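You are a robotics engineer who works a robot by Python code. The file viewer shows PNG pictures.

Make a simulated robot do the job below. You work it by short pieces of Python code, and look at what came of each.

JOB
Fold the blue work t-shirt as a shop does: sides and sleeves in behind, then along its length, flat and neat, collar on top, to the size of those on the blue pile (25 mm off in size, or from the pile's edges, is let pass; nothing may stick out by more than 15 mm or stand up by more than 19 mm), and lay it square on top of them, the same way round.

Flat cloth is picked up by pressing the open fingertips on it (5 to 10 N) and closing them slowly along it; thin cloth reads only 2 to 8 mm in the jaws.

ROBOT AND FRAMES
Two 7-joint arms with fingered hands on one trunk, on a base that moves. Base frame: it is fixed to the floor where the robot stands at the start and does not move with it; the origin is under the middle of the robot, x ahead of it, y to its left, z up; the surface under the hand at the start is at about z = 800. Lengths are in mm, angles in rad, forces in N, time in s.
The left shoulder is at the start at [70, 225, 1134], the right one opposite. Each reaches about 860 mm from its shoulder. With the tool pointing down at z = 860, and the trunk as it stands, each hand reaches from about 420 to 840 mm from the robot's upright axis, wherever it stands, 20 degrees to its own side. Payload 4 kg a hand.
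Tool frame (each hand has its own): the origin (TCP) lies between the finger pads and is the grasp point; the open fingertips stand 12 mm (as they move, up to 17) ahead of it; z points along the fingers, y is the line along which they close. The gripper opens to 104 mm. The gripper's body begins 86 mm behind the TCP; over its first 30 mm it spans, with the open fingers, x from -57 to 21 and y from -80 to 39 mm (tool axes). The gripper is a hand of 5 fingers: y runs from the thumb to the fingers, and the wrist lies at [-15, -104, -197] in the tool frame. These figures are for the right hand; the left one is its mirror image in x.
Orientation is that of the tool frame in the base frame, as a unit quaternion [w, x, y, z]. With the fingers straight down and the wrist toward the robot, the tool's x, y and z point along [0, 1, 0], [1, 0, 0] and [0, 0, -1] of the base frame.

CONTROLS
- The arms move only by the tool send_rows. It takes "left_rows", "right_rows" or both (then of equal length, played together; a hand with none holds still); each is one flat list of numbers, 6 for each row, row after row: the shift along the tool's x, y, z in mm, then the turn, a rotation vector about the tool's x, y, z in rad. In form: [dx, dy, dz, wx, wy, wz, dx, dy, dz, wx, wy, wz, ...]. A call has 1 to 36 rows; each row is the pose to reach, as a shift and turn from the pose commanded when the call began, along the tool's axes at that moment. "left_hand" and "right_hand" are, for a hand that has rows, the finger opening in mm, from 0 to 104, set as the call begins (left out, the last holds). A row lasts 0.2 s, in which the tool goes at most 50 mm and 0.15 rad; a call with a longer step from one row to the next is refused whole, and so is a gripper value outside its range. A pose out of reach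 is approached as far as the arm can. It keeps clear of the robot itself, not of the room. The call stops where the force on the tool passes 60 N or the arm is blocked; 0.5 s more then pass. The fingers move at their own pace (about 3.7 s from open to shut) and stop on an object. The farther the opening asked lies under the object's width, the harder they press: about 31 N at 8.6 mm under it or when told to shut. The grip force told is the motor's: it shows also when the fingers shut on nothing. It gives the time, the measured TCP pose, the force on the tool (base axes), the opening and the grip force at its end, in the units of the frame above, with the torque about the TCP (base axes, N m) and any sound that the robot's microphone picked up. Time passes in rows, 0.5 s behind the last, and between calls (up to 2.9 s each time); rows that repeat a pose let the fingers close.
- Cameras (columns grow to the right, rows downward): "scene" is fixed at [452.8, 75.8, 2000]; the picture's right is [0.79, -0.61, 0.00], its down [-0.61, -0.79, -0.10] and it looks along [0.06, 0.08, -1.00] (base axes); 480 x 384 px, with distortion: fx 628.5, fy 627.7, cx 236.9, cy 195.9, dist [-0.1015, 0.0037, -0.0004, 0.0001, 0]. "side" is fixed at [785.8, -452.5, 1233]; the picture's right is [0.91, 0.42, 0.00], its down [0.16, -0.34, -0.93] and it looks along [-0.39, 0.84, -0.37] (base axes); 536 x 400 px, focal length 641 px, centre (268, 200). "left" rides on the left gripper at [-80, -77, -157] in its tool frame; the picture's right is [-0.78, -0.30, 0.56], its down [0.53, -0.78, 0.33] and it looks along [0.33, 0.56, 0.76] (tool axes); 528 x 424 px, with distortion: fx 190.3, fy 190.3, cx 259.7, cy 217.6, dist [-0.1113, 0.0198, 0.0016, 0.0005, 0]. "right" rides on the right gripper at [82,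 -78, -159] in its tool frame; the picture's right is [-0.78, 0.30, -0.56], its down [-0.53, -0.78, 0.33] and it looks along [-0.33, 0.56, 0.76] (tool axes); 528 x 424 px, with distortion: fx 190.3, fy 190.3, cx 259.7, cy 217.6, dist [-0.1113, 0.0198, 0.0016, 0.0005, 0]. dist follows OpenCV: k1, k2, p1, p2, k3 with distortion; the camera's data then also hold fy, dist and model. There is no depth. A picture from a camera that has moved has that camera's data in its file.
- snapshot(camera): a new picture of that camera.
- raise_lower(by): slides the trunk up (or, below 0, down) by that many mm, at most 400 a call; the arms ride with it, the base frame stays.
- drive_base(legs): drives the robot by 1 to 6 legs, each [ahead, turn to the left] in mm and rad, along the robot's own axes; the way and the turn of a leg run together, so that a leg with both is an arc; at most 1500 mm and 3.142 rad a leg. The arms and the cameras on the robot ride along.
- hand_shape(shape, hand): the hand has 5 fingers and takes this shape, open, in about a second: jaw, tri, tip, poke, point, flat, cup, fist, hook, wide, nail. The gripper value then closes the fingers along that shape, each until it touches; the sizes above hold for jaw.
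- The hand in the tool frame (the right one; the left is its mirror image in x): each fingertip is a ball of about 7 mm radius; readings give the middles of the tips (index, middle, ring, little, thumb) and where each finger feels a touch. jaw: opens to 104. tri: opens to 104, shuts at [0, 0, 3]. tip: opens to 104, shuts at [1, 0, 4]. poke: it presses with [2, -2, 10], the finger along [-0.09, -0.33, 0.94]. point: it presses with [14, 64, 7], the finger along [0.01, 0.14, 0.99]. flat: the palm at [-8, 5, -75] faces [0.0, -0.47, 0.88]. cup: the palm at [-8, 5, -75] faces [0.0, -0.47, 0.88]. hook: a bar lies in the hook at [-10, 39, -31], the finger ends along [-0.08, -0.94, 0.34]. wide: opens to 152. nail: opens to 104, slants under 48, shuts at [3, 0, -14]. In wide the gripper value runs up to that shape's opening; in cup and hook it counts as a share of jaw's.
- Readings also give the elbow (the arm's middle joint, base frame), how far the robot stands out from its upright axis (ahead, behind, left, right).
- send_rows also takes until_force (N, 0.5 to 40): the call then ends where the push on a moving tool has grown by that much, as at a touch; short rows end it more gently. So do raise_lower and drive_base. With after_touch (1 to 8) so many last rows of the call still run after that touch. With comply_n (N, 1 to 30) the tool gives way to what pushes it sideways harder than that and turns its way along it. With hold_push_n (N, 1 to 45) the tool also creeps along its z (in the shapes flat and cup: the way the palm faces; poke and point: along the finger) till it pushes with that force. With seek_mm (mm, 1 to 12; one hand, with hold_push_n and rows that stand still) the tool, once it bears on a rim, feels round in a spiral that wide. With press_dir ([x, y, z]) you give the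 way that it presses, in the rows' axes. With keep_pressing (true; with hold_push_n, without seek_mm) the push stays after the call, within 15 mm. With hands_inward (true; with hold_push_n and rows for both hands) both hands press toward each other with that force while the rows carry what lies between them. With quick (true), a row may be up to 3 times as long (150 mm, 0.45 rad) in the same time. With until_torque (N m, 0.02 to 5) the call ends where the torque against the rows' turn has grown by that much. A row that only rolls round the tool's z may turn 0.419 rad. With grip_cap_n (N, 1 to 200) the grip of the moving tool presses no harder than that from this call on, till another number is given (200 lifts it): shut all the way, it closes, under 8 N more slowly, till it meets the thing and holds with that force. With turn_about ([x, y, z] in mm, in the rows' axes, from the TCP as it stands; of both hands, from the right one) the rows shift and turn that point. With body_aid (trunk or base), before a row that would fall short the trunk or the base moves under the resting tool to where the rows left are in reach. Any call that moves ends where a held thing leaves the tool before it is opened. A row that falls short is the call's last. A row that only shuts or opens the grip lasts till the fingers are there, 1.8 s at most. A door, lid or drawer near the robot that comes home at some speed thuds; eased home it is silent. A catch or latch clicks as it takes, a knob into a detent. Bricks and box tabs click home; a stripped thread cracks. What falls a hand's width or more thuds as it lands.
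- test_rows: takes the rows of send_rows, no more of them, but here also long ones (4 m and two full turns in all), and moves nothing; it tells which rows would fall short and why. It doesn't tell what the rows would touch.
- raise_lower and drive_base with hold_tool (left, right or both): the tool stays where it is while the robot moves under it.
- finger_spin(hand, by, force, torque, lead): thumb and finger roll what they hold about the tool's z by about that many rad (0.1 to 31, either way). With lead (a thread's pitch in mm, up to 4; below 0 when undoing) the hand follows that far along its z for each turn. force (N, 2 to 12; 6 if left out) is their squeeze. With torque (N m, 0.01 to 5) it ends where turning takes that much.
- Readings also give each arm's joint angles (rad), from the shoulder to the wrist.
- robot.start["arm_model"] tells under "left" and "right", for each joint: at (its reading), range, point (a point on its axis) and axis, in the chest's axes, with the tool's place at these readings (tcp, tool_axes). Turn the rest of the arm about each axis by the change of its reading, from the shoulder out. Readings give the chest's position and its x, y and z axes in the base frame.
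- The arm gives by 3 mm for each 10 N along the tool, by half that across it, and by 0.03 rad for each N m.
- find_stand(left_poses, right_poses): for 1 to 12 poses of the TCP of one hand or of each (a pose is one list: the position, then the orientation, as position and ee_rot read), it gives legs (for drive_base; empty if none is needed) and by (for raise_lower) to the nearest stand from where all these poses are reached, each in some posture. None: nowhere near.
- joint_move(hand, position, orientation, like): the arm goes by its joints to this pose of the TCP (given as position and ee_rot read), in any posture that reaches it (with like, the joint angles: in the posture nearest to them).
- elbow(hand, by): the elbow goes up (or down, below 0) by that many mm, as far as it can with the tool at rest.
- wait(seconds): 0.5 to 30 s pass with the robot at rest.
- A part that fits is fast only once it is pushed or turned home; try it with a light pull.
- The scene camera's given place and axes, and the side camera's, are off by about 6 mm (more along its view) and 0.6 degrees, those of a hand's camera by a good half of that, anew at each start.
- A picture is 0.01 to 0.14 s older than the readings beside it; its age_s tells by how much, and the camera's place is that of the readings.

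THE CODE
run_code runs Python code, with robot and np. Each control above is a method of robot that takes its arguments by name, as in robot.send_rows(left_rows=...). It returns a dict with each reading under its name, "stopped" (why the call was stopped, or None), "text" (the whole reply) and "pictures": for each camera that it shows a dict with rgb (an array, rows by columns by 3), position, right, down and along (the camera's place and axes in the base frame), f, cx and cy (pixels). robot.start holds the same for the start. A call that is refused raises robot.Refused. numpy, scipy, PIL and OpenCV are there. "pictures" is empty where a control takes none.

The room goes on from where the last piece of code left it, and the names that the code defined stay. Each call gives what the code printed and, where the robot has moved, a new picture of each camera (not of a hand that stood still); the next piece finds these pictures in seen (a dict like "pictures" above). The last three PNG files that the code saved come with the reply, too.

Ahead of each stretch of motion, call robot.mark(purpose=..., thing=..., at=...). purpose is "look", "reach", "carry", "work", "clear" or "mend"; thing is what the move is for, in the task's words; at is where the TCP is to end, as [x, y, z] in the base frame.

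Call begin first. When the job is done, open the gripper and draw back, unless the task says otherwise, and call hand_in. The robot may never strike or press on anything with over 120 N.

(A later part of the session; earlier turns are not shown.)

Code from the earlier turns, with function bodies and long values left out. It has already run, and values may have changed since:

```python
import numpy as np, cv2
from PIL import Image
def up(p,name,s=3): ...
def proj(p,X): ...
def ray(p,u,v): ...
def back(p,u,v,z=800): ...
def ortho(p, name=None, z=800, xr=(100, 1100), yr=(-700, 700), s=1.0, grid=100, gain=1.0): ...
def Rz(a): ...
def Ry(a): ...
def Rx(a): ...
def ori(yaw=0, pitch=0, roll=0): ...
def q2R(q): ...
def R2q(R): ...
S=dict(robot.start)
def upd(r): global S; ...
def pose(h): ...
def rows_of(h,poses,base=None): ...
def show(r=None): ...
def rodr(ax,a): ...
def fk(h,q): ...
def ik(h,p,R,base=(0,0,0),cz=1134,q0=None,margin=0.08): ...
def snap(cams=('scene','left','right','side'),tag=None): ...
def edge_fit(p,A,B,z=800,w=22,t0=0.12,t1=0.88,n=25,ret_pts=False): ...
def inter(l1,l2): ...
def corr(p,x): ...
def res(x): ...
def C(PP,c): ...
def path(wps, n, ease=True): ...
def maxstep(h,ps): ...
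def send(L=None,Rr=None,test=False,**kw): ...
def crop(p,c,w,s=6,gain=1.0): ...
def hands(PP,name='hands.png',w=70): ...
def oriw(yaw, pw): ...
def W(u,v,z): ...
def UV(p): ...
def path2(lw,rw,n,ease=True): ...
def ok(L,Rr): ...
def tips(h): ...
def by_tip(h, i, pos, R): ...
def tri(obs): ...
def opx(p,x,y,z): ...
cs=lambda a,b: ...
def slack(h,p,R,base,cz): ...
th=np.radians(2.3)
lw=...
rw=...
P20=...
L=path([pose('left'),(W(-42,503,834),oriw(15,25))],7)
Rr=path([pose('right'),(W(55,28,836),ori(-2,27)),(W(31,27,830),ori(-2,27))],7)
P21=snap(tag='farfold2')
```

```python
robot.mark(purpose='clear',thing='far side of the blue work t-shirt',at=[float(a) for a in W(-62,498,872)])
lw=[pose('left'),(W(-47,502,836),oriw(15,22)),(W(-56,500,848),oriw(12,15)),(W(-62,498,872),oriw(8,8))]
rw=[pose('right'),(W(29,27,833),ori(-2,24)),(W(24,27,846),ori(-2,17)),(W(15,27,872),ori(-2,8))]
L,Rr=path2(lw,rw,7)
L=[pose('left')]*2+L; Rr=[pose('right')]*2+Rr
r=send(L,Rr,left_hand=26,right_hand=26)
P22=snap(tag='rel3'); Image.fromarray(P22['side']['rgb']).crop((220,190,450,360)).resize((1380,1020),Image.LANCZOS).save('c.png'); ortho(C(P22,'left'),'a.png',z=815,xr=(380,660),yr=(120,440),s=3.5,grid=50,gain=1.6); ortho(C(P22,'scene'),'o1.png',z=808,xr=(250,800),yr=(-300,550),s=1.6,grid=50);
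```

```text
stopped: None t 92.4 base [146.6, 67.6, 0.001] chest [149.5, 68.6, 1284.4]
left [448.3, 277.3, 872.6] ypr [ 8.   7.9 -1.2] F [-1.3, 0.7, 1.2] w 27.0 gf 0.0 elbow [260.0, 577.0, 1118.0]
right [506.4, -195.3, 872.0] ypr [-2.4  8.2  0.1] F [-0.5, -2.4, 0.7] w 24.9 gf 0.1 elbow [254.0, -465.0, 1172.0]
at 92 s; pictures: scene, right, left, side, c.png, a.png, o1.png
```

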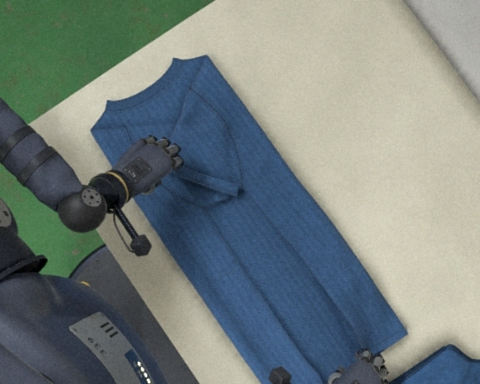

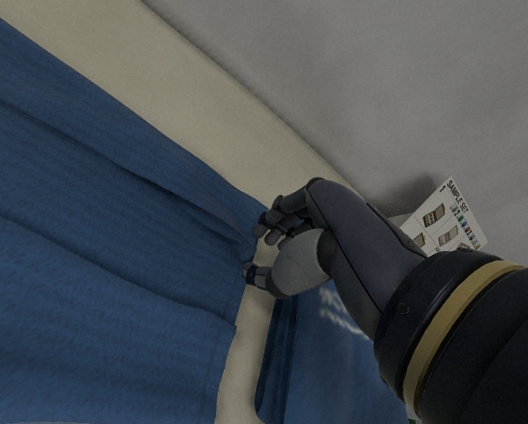

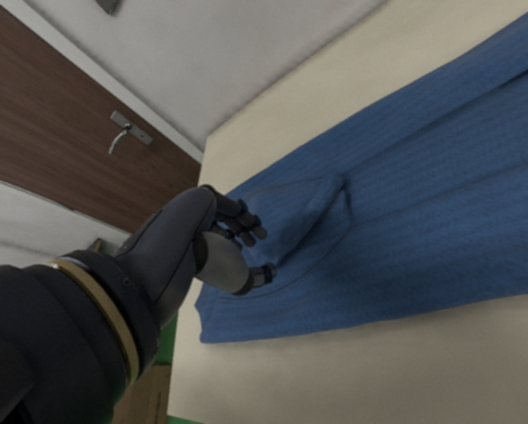

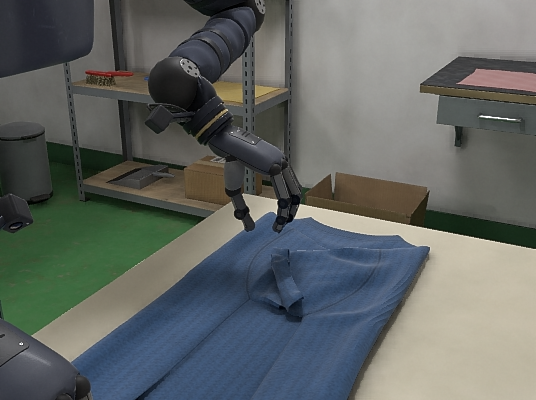

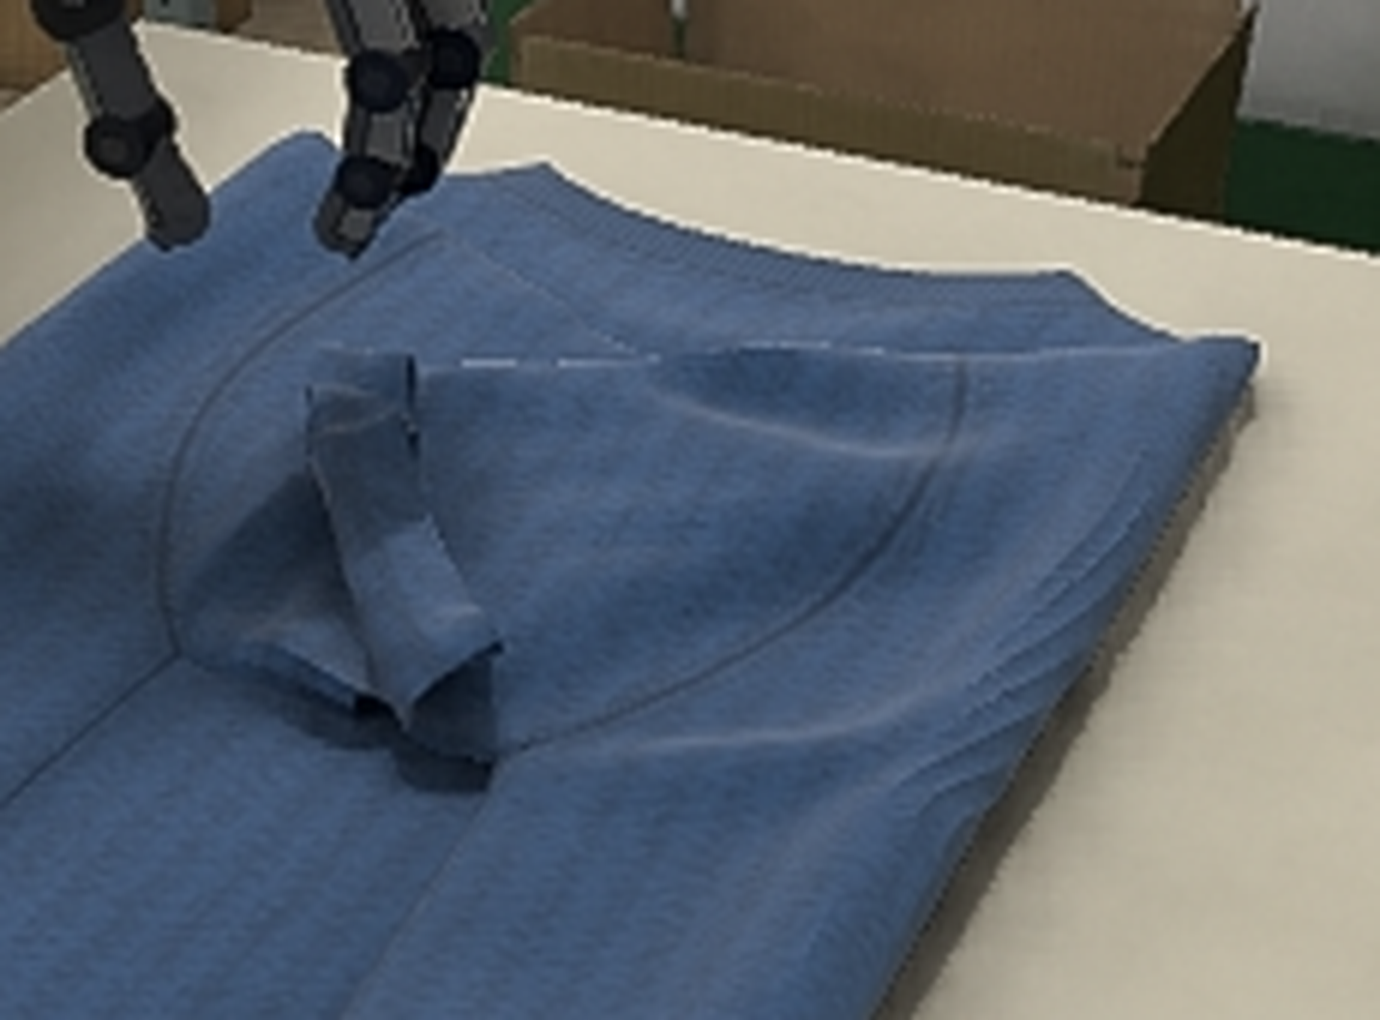

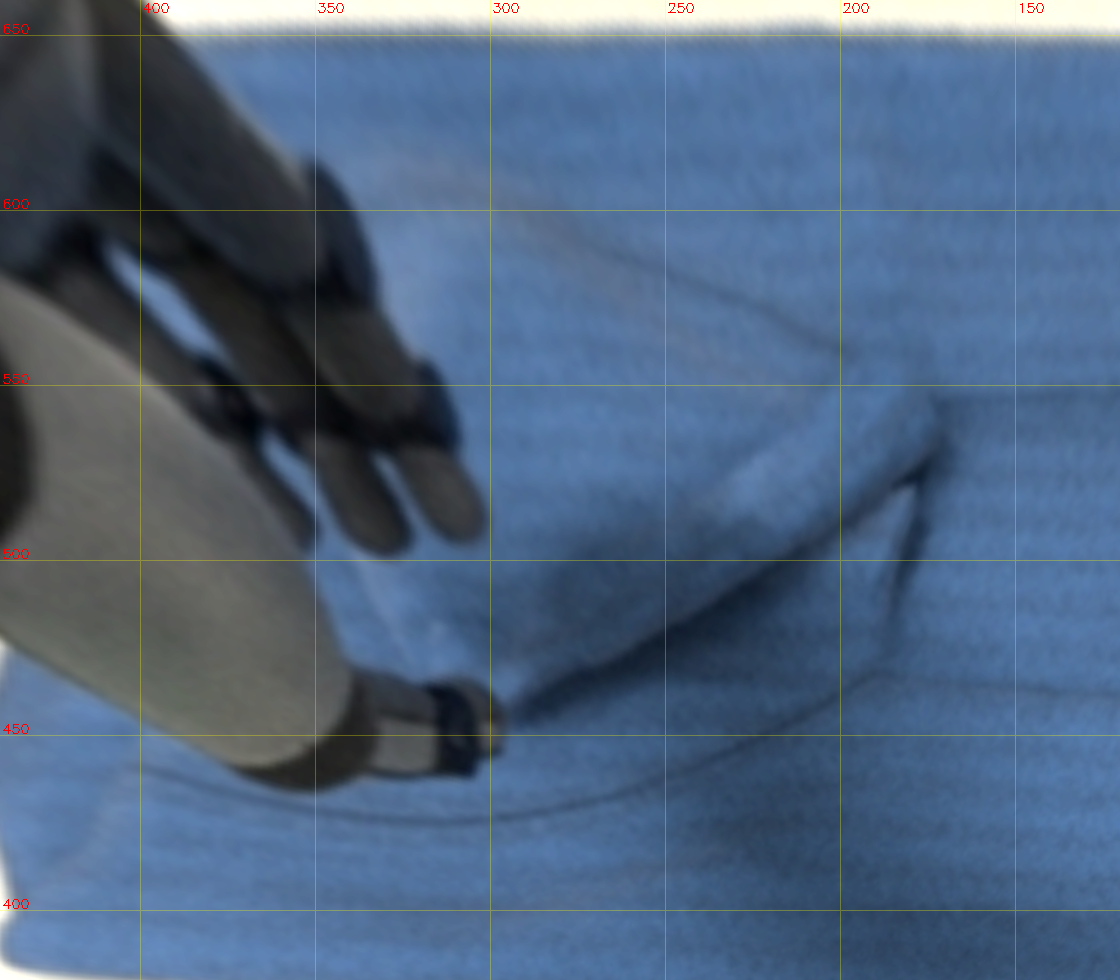

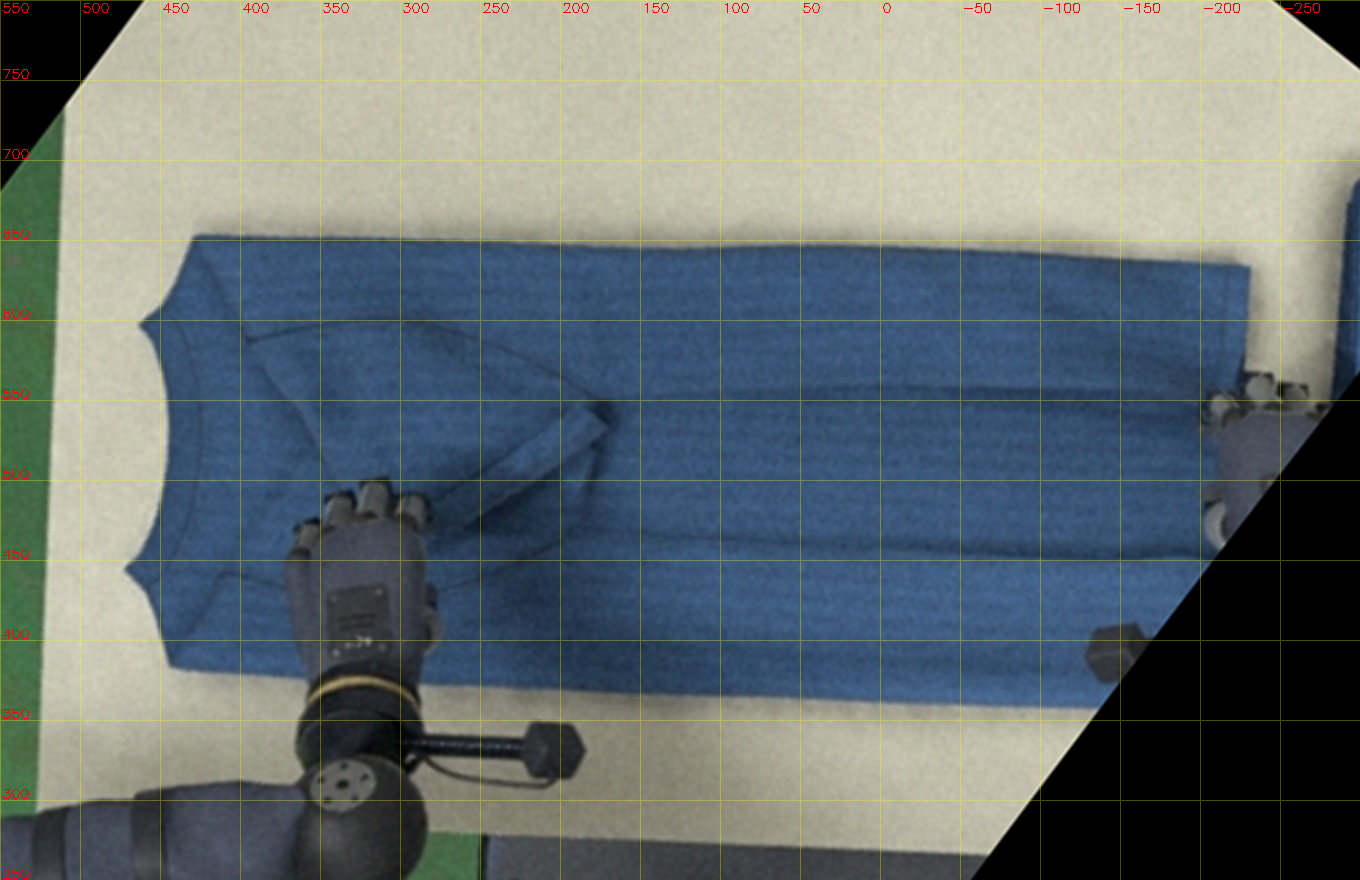

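```python
sd=C(P22,'side'); lf=C(P22,'left'); sc=C(P22,'scene')
cs=lambda a,b:(220+a/6-.5,190+b/6-.5)
ortho(sc,'a.png',z=825,xr=(430,620),yr=(130,330),s=5,grid=50,gain=1.6)
print('corner',tri([(sd,cs(500,647)),(sc,opx(sc,550,186,808))]))
print('bend at seam',tri([(sd,cs(398,715)),(sc,opx(sc,533,169,808))]),tri([(sd,cs(398,715)),(lf,opx(lf,532,171,815))]))
print('armpit',tri([(sd,cs(497,760)),(sc,opx(sc,550,168,808))]))
for nm,q in (('tip',(413,358)),('edge a',(420,440)),('edge b',(432,515)),('edge c',(470,590)),('bend a',(308,440)),('bend b',(345,570))):
    print(nm,[np.round(back(sd,*cs(*q),z)) for z in (820,828,836)])
ortho(C(P22,'right'),'b.png',z=810,xr=(420,700),yr=(-260,60),s=3.5,grid=50,gain=2.2);
```

```text
corner (array([547.1, 183.5, 830.1]), [1.2, 1.2])
bend at seam (array([531.3, 167.7, 818.9]), [1.1, 1.1]) (array([529.5, 170.8, 817.1]), [0.7, 0.7])
armpit (array([550.5, 168.1, 813. ]), [1.0, 1.0])
tip [array([472., 316., 820.]), array([478., 301., 828.]), array([484., 286., 836.])]
edge a [array([489., 277., 820.]), array([495., 263., 828.]), array([501., 249., 836.])]
edge b [array([506., 245., 820.]), array([511., 232., 828.]), array([516., 218., 836.])]
edge c [array([526., 218., 820.]), array([531., 205., 828.]), array([536., 192., 836.])]
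bend a [array([466., 266., 820.]), array([472., 252., 828.]), array([478., 238., 836.])]
bend b [array([498., 215., 820.]), array([503., 202., 828.]), array([509., 189., 836.])]
at 92 s; pictures: a.png, b.png
```

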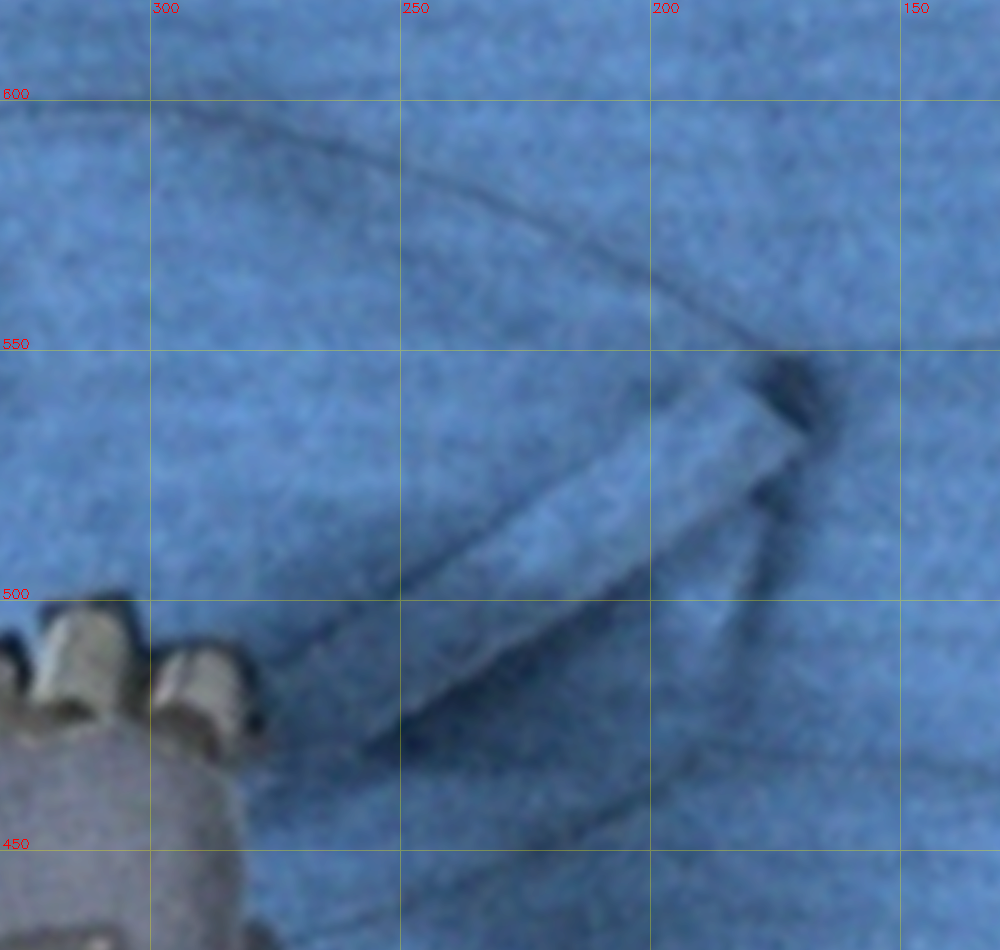

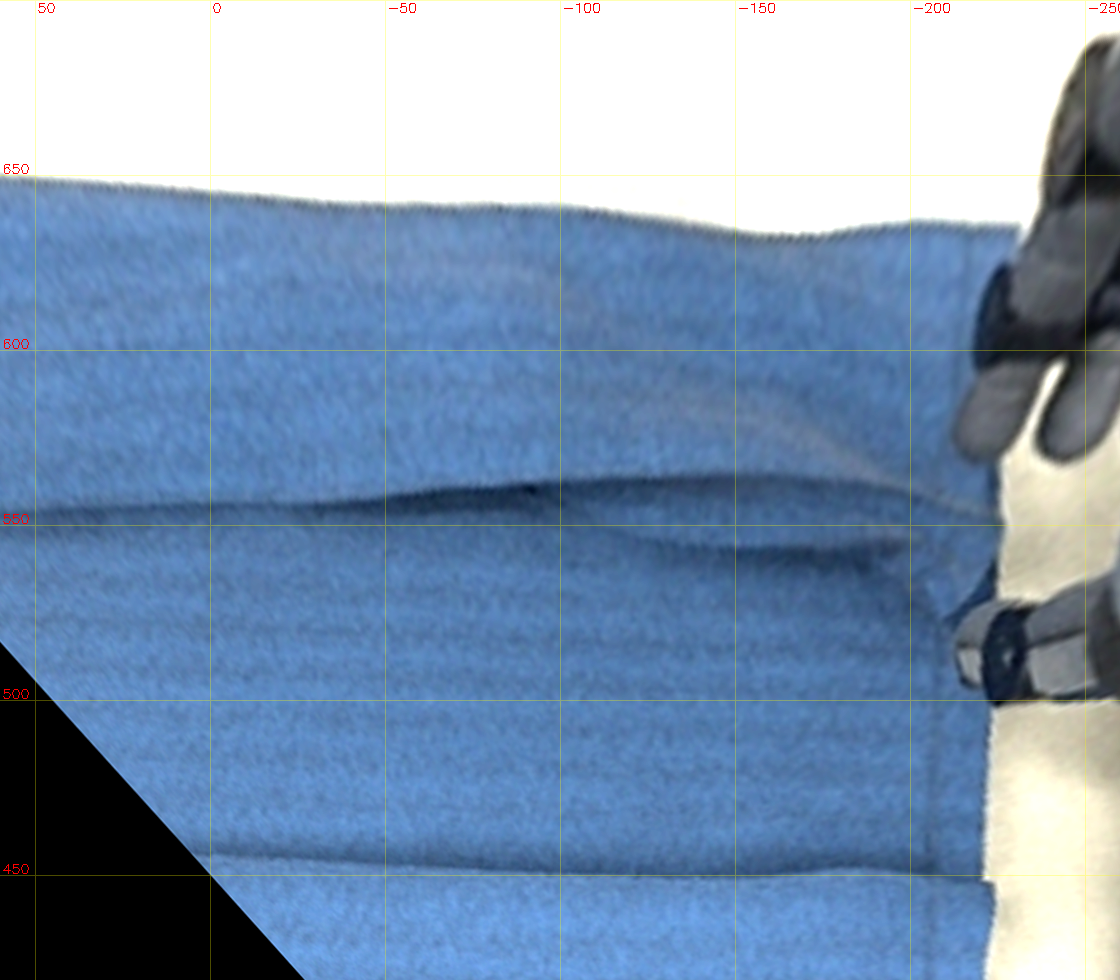

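```python
robot.mark(purpose='mend',thing='rolled-back end of the far sleeve',at=[440,200,870])
n_=np.array([0.86,0.51]); Rk=ori(30.6,-18); tipm=np.array([11.2,37.0,4.0])
def mid(s,z,R=Rk): return (np.r_[np.array([505,243.])+s*n_,z]-R@tipm,R)
L=path([pose('left'),mid(10,866,ori(26,-12)),mid(15,848),mid(15,826)],9)
Rr=path([pose('right'),((415,-188,862),ori(60))],9)
if ok(L,Rr):
    r=send(L,Rr,left_hand=60,right_hand=40); print(tips('left'))
    Pa=snap(('side','left'))
    L=path([pose('left'),mid(-8,826),mid(-28,832),mid(-48,835),mid(-64,846),mid(-72,872)],12,ease=False)
    Rr=path([pose('right'),((415,-188,852),ori(88))],12)
    r=send(L,Rr)
    P23=snap(tag='unroll')
    f=lambda p:np.array(Image.fromarray(p['rgb']).crop((210,190,380,350)).resize((850,800),Image.LANCZOS))
    Image.fromarray(np.hstack([f(Pa['side']),f(P23['side'])])).save('c.png'); ortho(C(P23,'scene'),'o1.png',z=808,xr=(250,800),yr=(-300,550),s=1.6,grid=50);
```

```text
['every row is in reach'] [(np.float64(15.2), 0.098), (np.float64(12.8), 0.152)]
Traceback (most recent call last):
  File "code39", line 8, in <module>
    r=send(L,Rr,left_hand=60,right_hand=40); print(tips('left'))
  File "code7", line 24, in send
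    r=upd(robot.send_rows(**a,**kw)); show(r); return r
          ~~~~~~~~~~~~~~~^^^^^^^^^^
Refused: row 5 steps farther than a row can; nothing moved
at 92 s; pictures: scene, side
```

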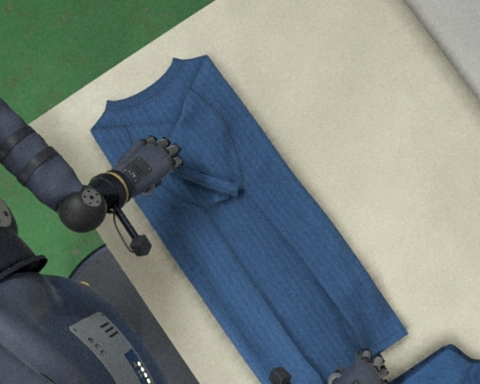

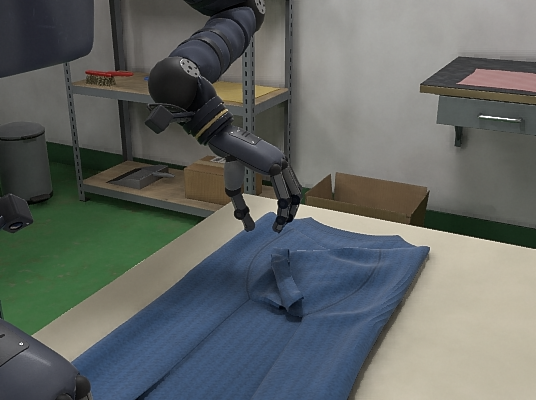

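```python
L=path([pose('left'),mid(10,866,ori(26,-12)),mid(15,848),mid(15,826)],9)
Rr=path([pose('right'),((440,-190,865),ori(48))],9)
r=send(L,Rr,left_hand=60,right_hand=40); print(tips('left'))
Pa=snap(('side','left'))
L=path([pose('left'),mid(-8,826),mid(-28,832),mid(-48,835),mid(-64,846),mid(-72,872)],12,ease=False)
Rr=path([pose('right'),((415,-188,852),ori(88))],12)
if ok(L,Rr):
    r=send(L,Rr)
    P23=snap(tag='unroll')
    f=lambda p:np.array(Image.fromarray(p['rgb']).crop((210,190,380,350)).resize((850,800),Image.LANCZOS))
    Image.fromarray(np.hstack([f(Pa['side']),f(P23['side'])])).save('c.png'); ortho(C(P23,'scene'),'o1.png',z=808,xr=(250,800),yr=(-300,550),s=1.6,grid=50);
```

```text
stopped: None t 94.6 base [146.6, 67.6, 0.001] chest [149.4, 68.6, 1284.7]
left [494.2, 224.2, 840.2] ypr [ 30.7 -17.9   0.1] F [-1.2, 0.0, -0.3] w 59.2 gf 0.0 elbow [319.0, 497.0, 1044.0]
right [439.4, -190.8, 864.8] ypr [48.2 -0.  -0.3] F [-1.7, -0.2, 0.1] w 38.0 gf 0.0 elbow [240.0, -484.0, 1248.0]
[[526.5 236.6 825.2]
 [518.1 250.9 825.3]
 [510.2 265.8 828.8]
 [508.2 282.8 839.5]
 [462.9 205.4 849.5]]
['every row is in reach'] [(np.float64(10.3), 0.001), (np.float64(2.9), 0.072)]
stopped: None t 97.5 base [146.6, 67.6, 0.001] chest [149.4, 68.5, 1284.6]
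left [419.6, 179.8, 887.4] ypr [ 30.6 -17.9   0. ] F [0.5, -0.7, -2.2] w 59.2 gf 0.0 elbow [320.0, 466.0, 1021.0]
right [416.0, -187.9, 852.0] ypr [88.1  0.2  0. ] F [-0.1, 0.4, 1.1] w 38.0 gf 0.1 elbow [258.0, -480.0, 1231.0]
at 97 s; pictures: scene, right, left, side, c.png, o1.png
```

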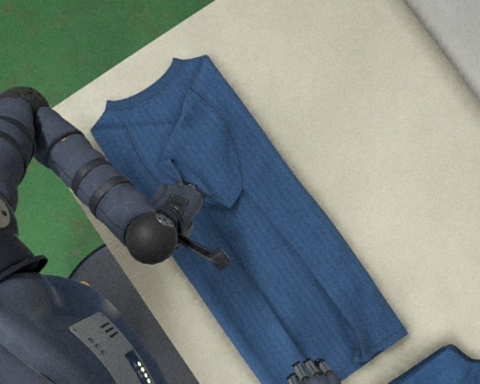

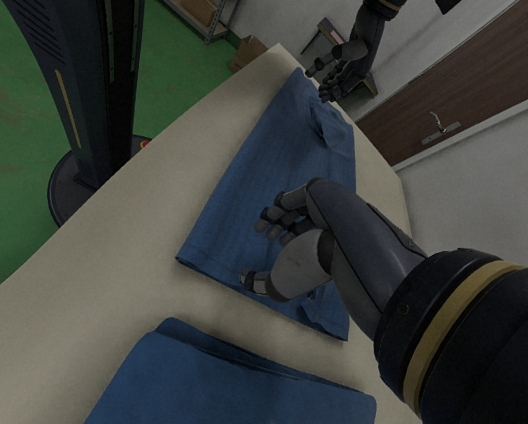

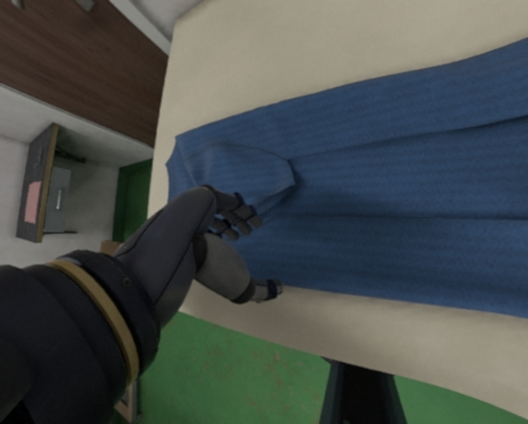

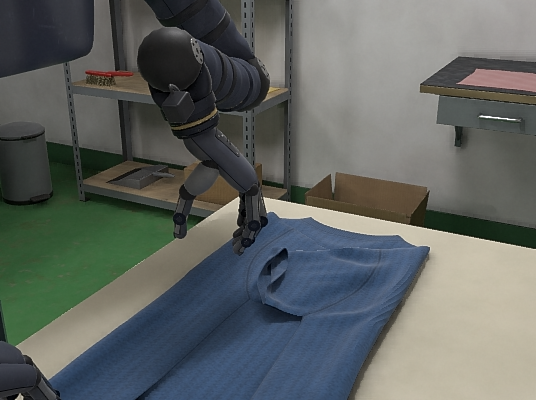

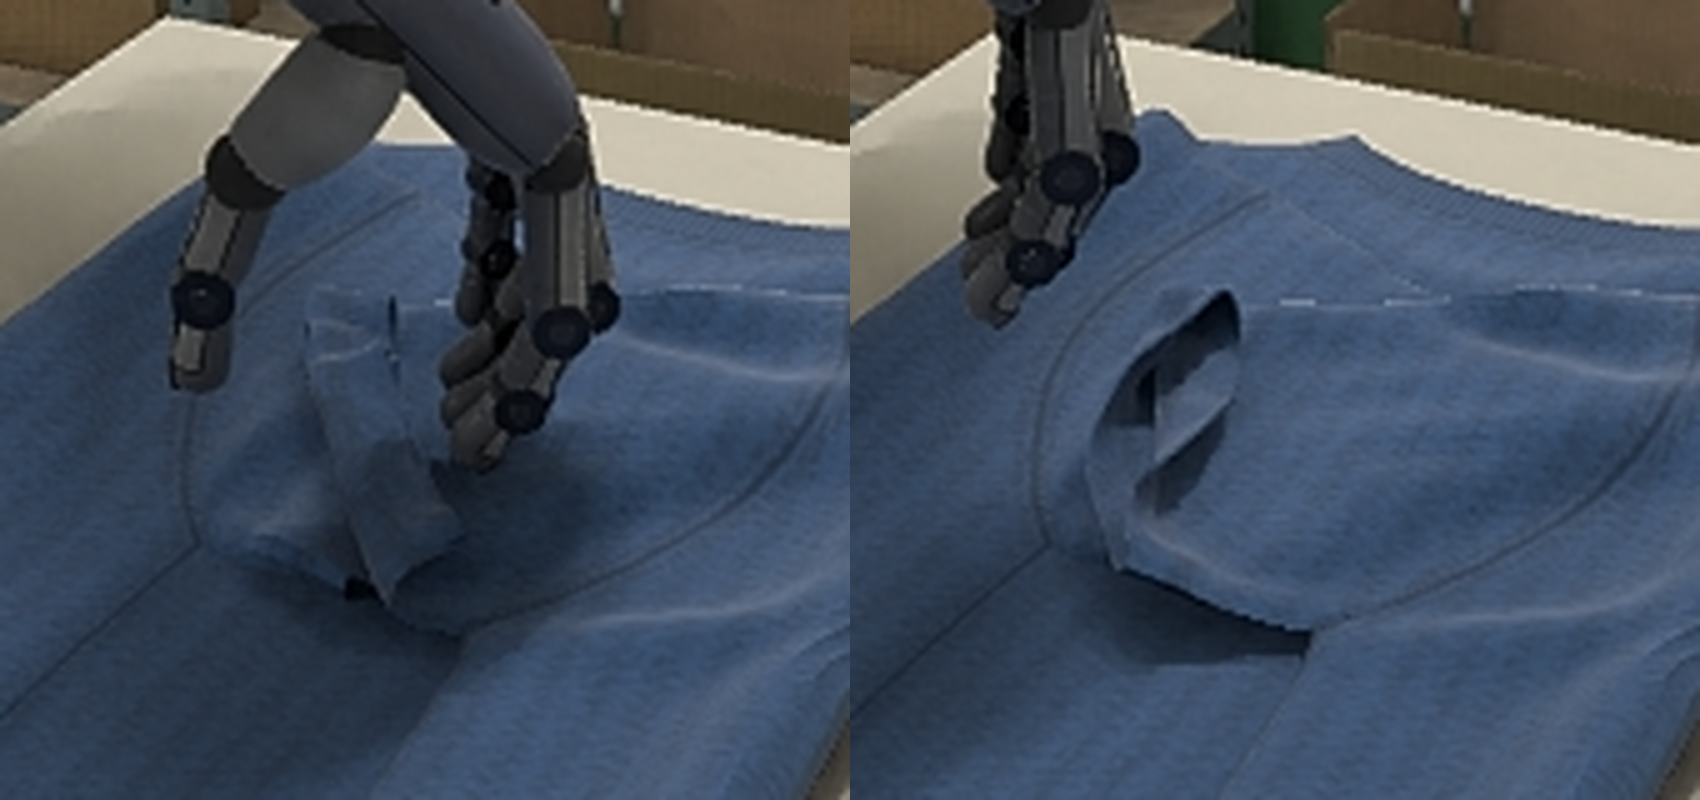

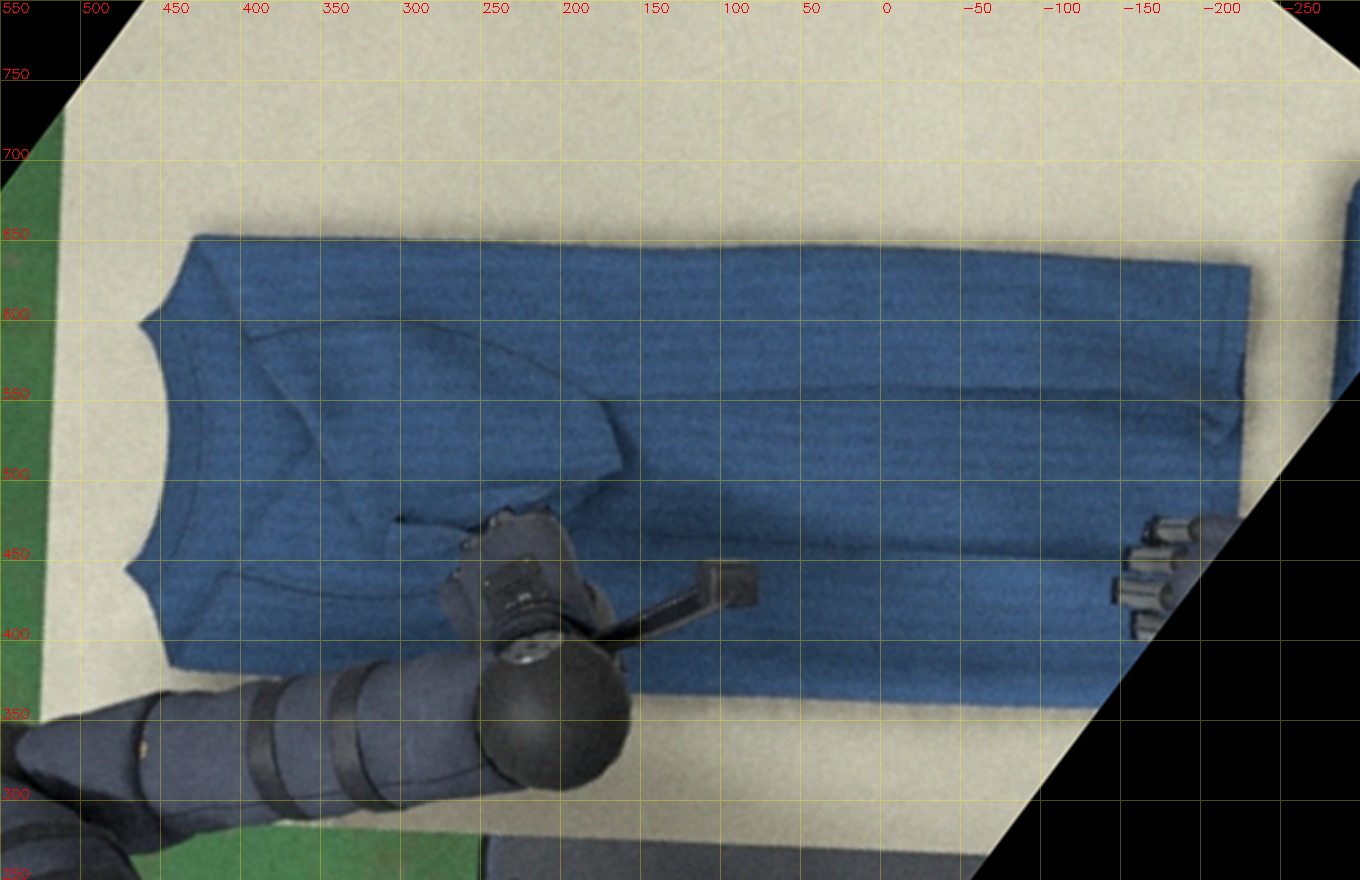

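```python
sd=C(P23,'side'); sc=C(P23,'scene'); rt=C(P23,'right')
Image.fromarray(P23['side']['rgb']).crop((240,230,330,325)).resize((1080,1140),Image.LANCZOS).save('c.png')
ortho(sc,'a.png',z=825,xr=(410,600),yr=(140,350),s=5,grid=50,gain=1.6)
Image.fromarray(crop(P23['right'],(325,120),45,11,2.4)).save('b.png')
```

```text
at 97 s; pictures: c.png, a.png, b.png
```

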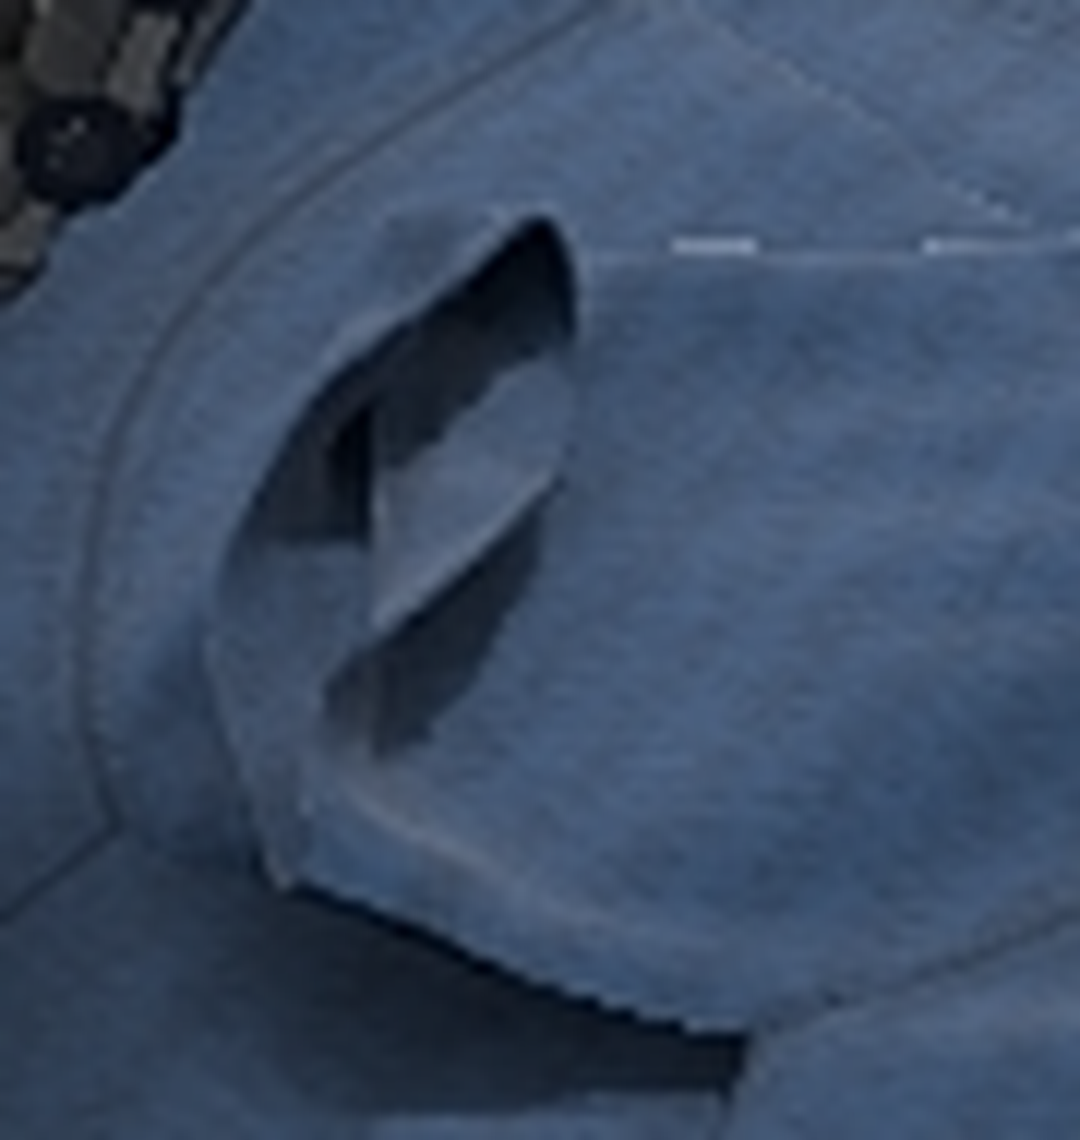

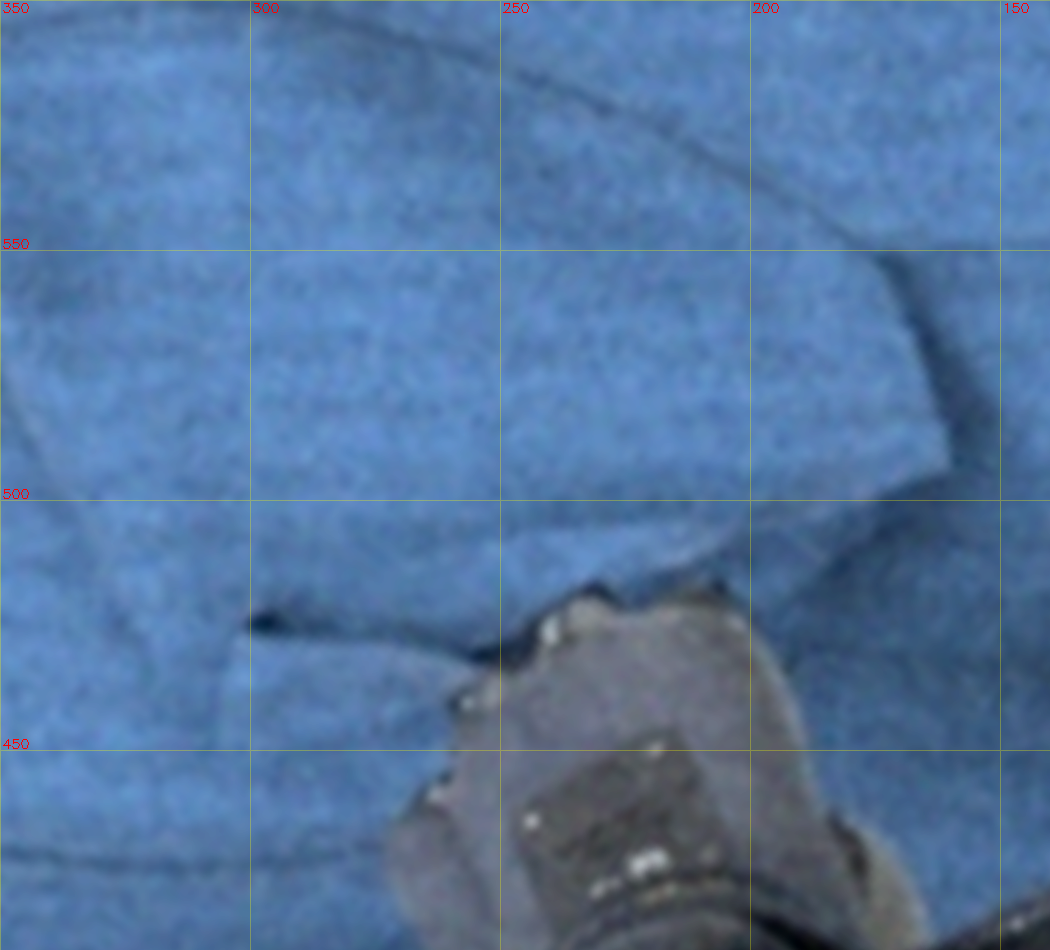

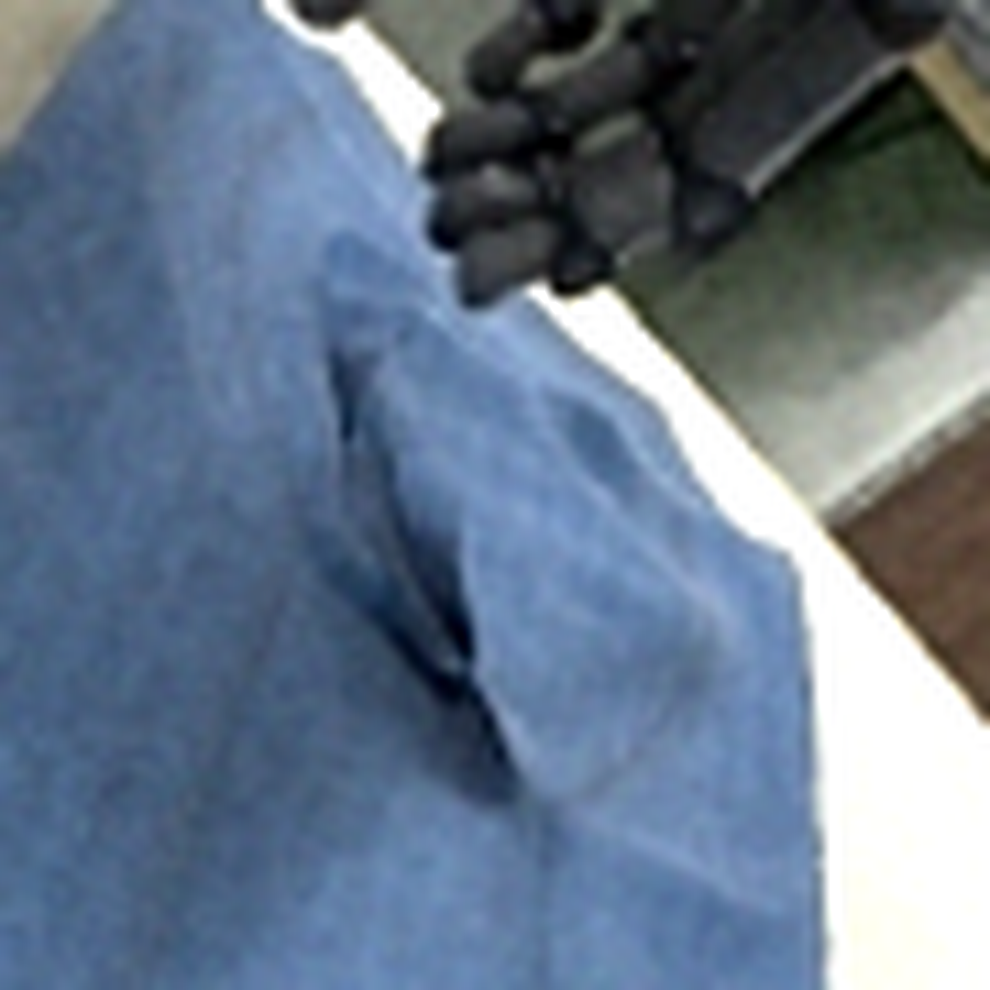

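```python
Rk=ori(12,-18); n_=np.array([0.978,0.208])
def mid(s,z,R=Rk): return (np.r_[np.array([490,280.])+s*n_,z]-R@tipm,R)
L=path([pose('left'),mid(10,868,ori(16,-18)),mid(21,848),mid(21,825)],9)
L2=path([L[-1],mid(0,824),mid(-22,827),mid(-42,831),mid(-62,834),mid(-74,846),mid(-76,872)],13,ease=False)
if ok(L+L2,None):
    r=send(L+L2,None)
    P24=snap(tag='unroll2')
    Image.fromarray(P24['side']['rgb']).crop((210,210,370,340)).resize((1280,1040),Image.LANCZOS).save('c.png'); ortho(C(P24,'scene'),'o1.png',z=808,xr=(250,800),yr=(-300,550),s=1.6,grid=50);
    Image.fromarray(crop(P24['right'],(325,120),45,11,2.4)).save('b.png')
```

```text
['left hand would fall short: row 21, 22 (row 21: joint 4 at its end (1 is at the shoulder); short by 9.0 mm and 0.0 rad; the last pose is in reach with the trunk moved by 50.0 mm; with body_aid the robot looks for a place from which the rows are in reach)'] [(np.float64(20.2), 0.054)]
at 97 s; pictures: scene, side
```

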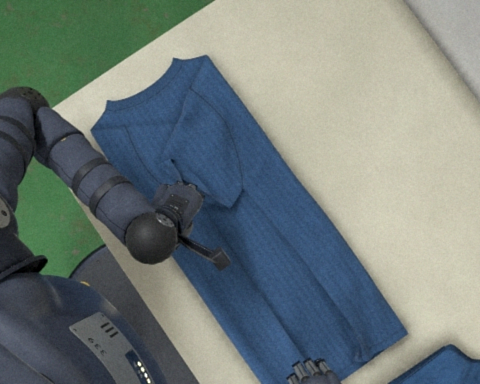

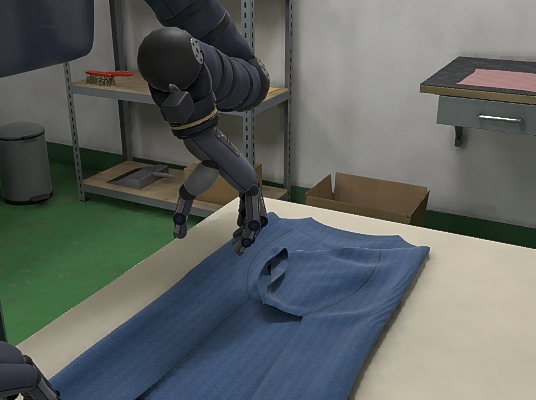

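```python
e=mid(-74,846,ori(12,-24)); 
L2=path([L[-1],mid(0,824),mid(-22,827),mid(-42,831),mid(-62,834,ori(12,-21)),e,(e[0]+np.array([12,-50,14]),ori(12,-24))],14,ease=False)
if ok(L+L2,None):
    r=send(L+L2,None)
    P24=snap(tag='unroll2')
    Image.fromarray(P24['side']['rgb']).crop((210,210,370,340)).resize((1280,1040),Image.LANCZOS).save('c.png'); ortho(C(P24,'scene'),'o1.png',z=808,xr=(250,800),yr=(-300,550),s=1.6,grid=50);
    Image.fromarray(crop(P24['right'],(325,120),45,11,2.4)).save('b.png')
```

```text
['every row is in reach'] [(np.float64(20.2), 0.054)]
stopped: None t 102.6 base [146.6, 67.6, 0.001] chest [149.4, 68.2, 1285.1]
left [400.7, 196.1, 879.1] ypr [ 12.1 -24.    0.1] F [-1.2, -1.3, -0.1] w 59.2 gf 0.0 elbow [310.0, 505.0, 1048.0]
right [415.4, -187.6, 851.9] ypr [87.9  0.2  0. ] F [0.4, 0.4, 0.6] w 38.0 gf 0.1 elbow [258.0, -480.0, 1231.0]
at 103 s; pictures: scene, left, side, c.png, o1.png, b.png
```

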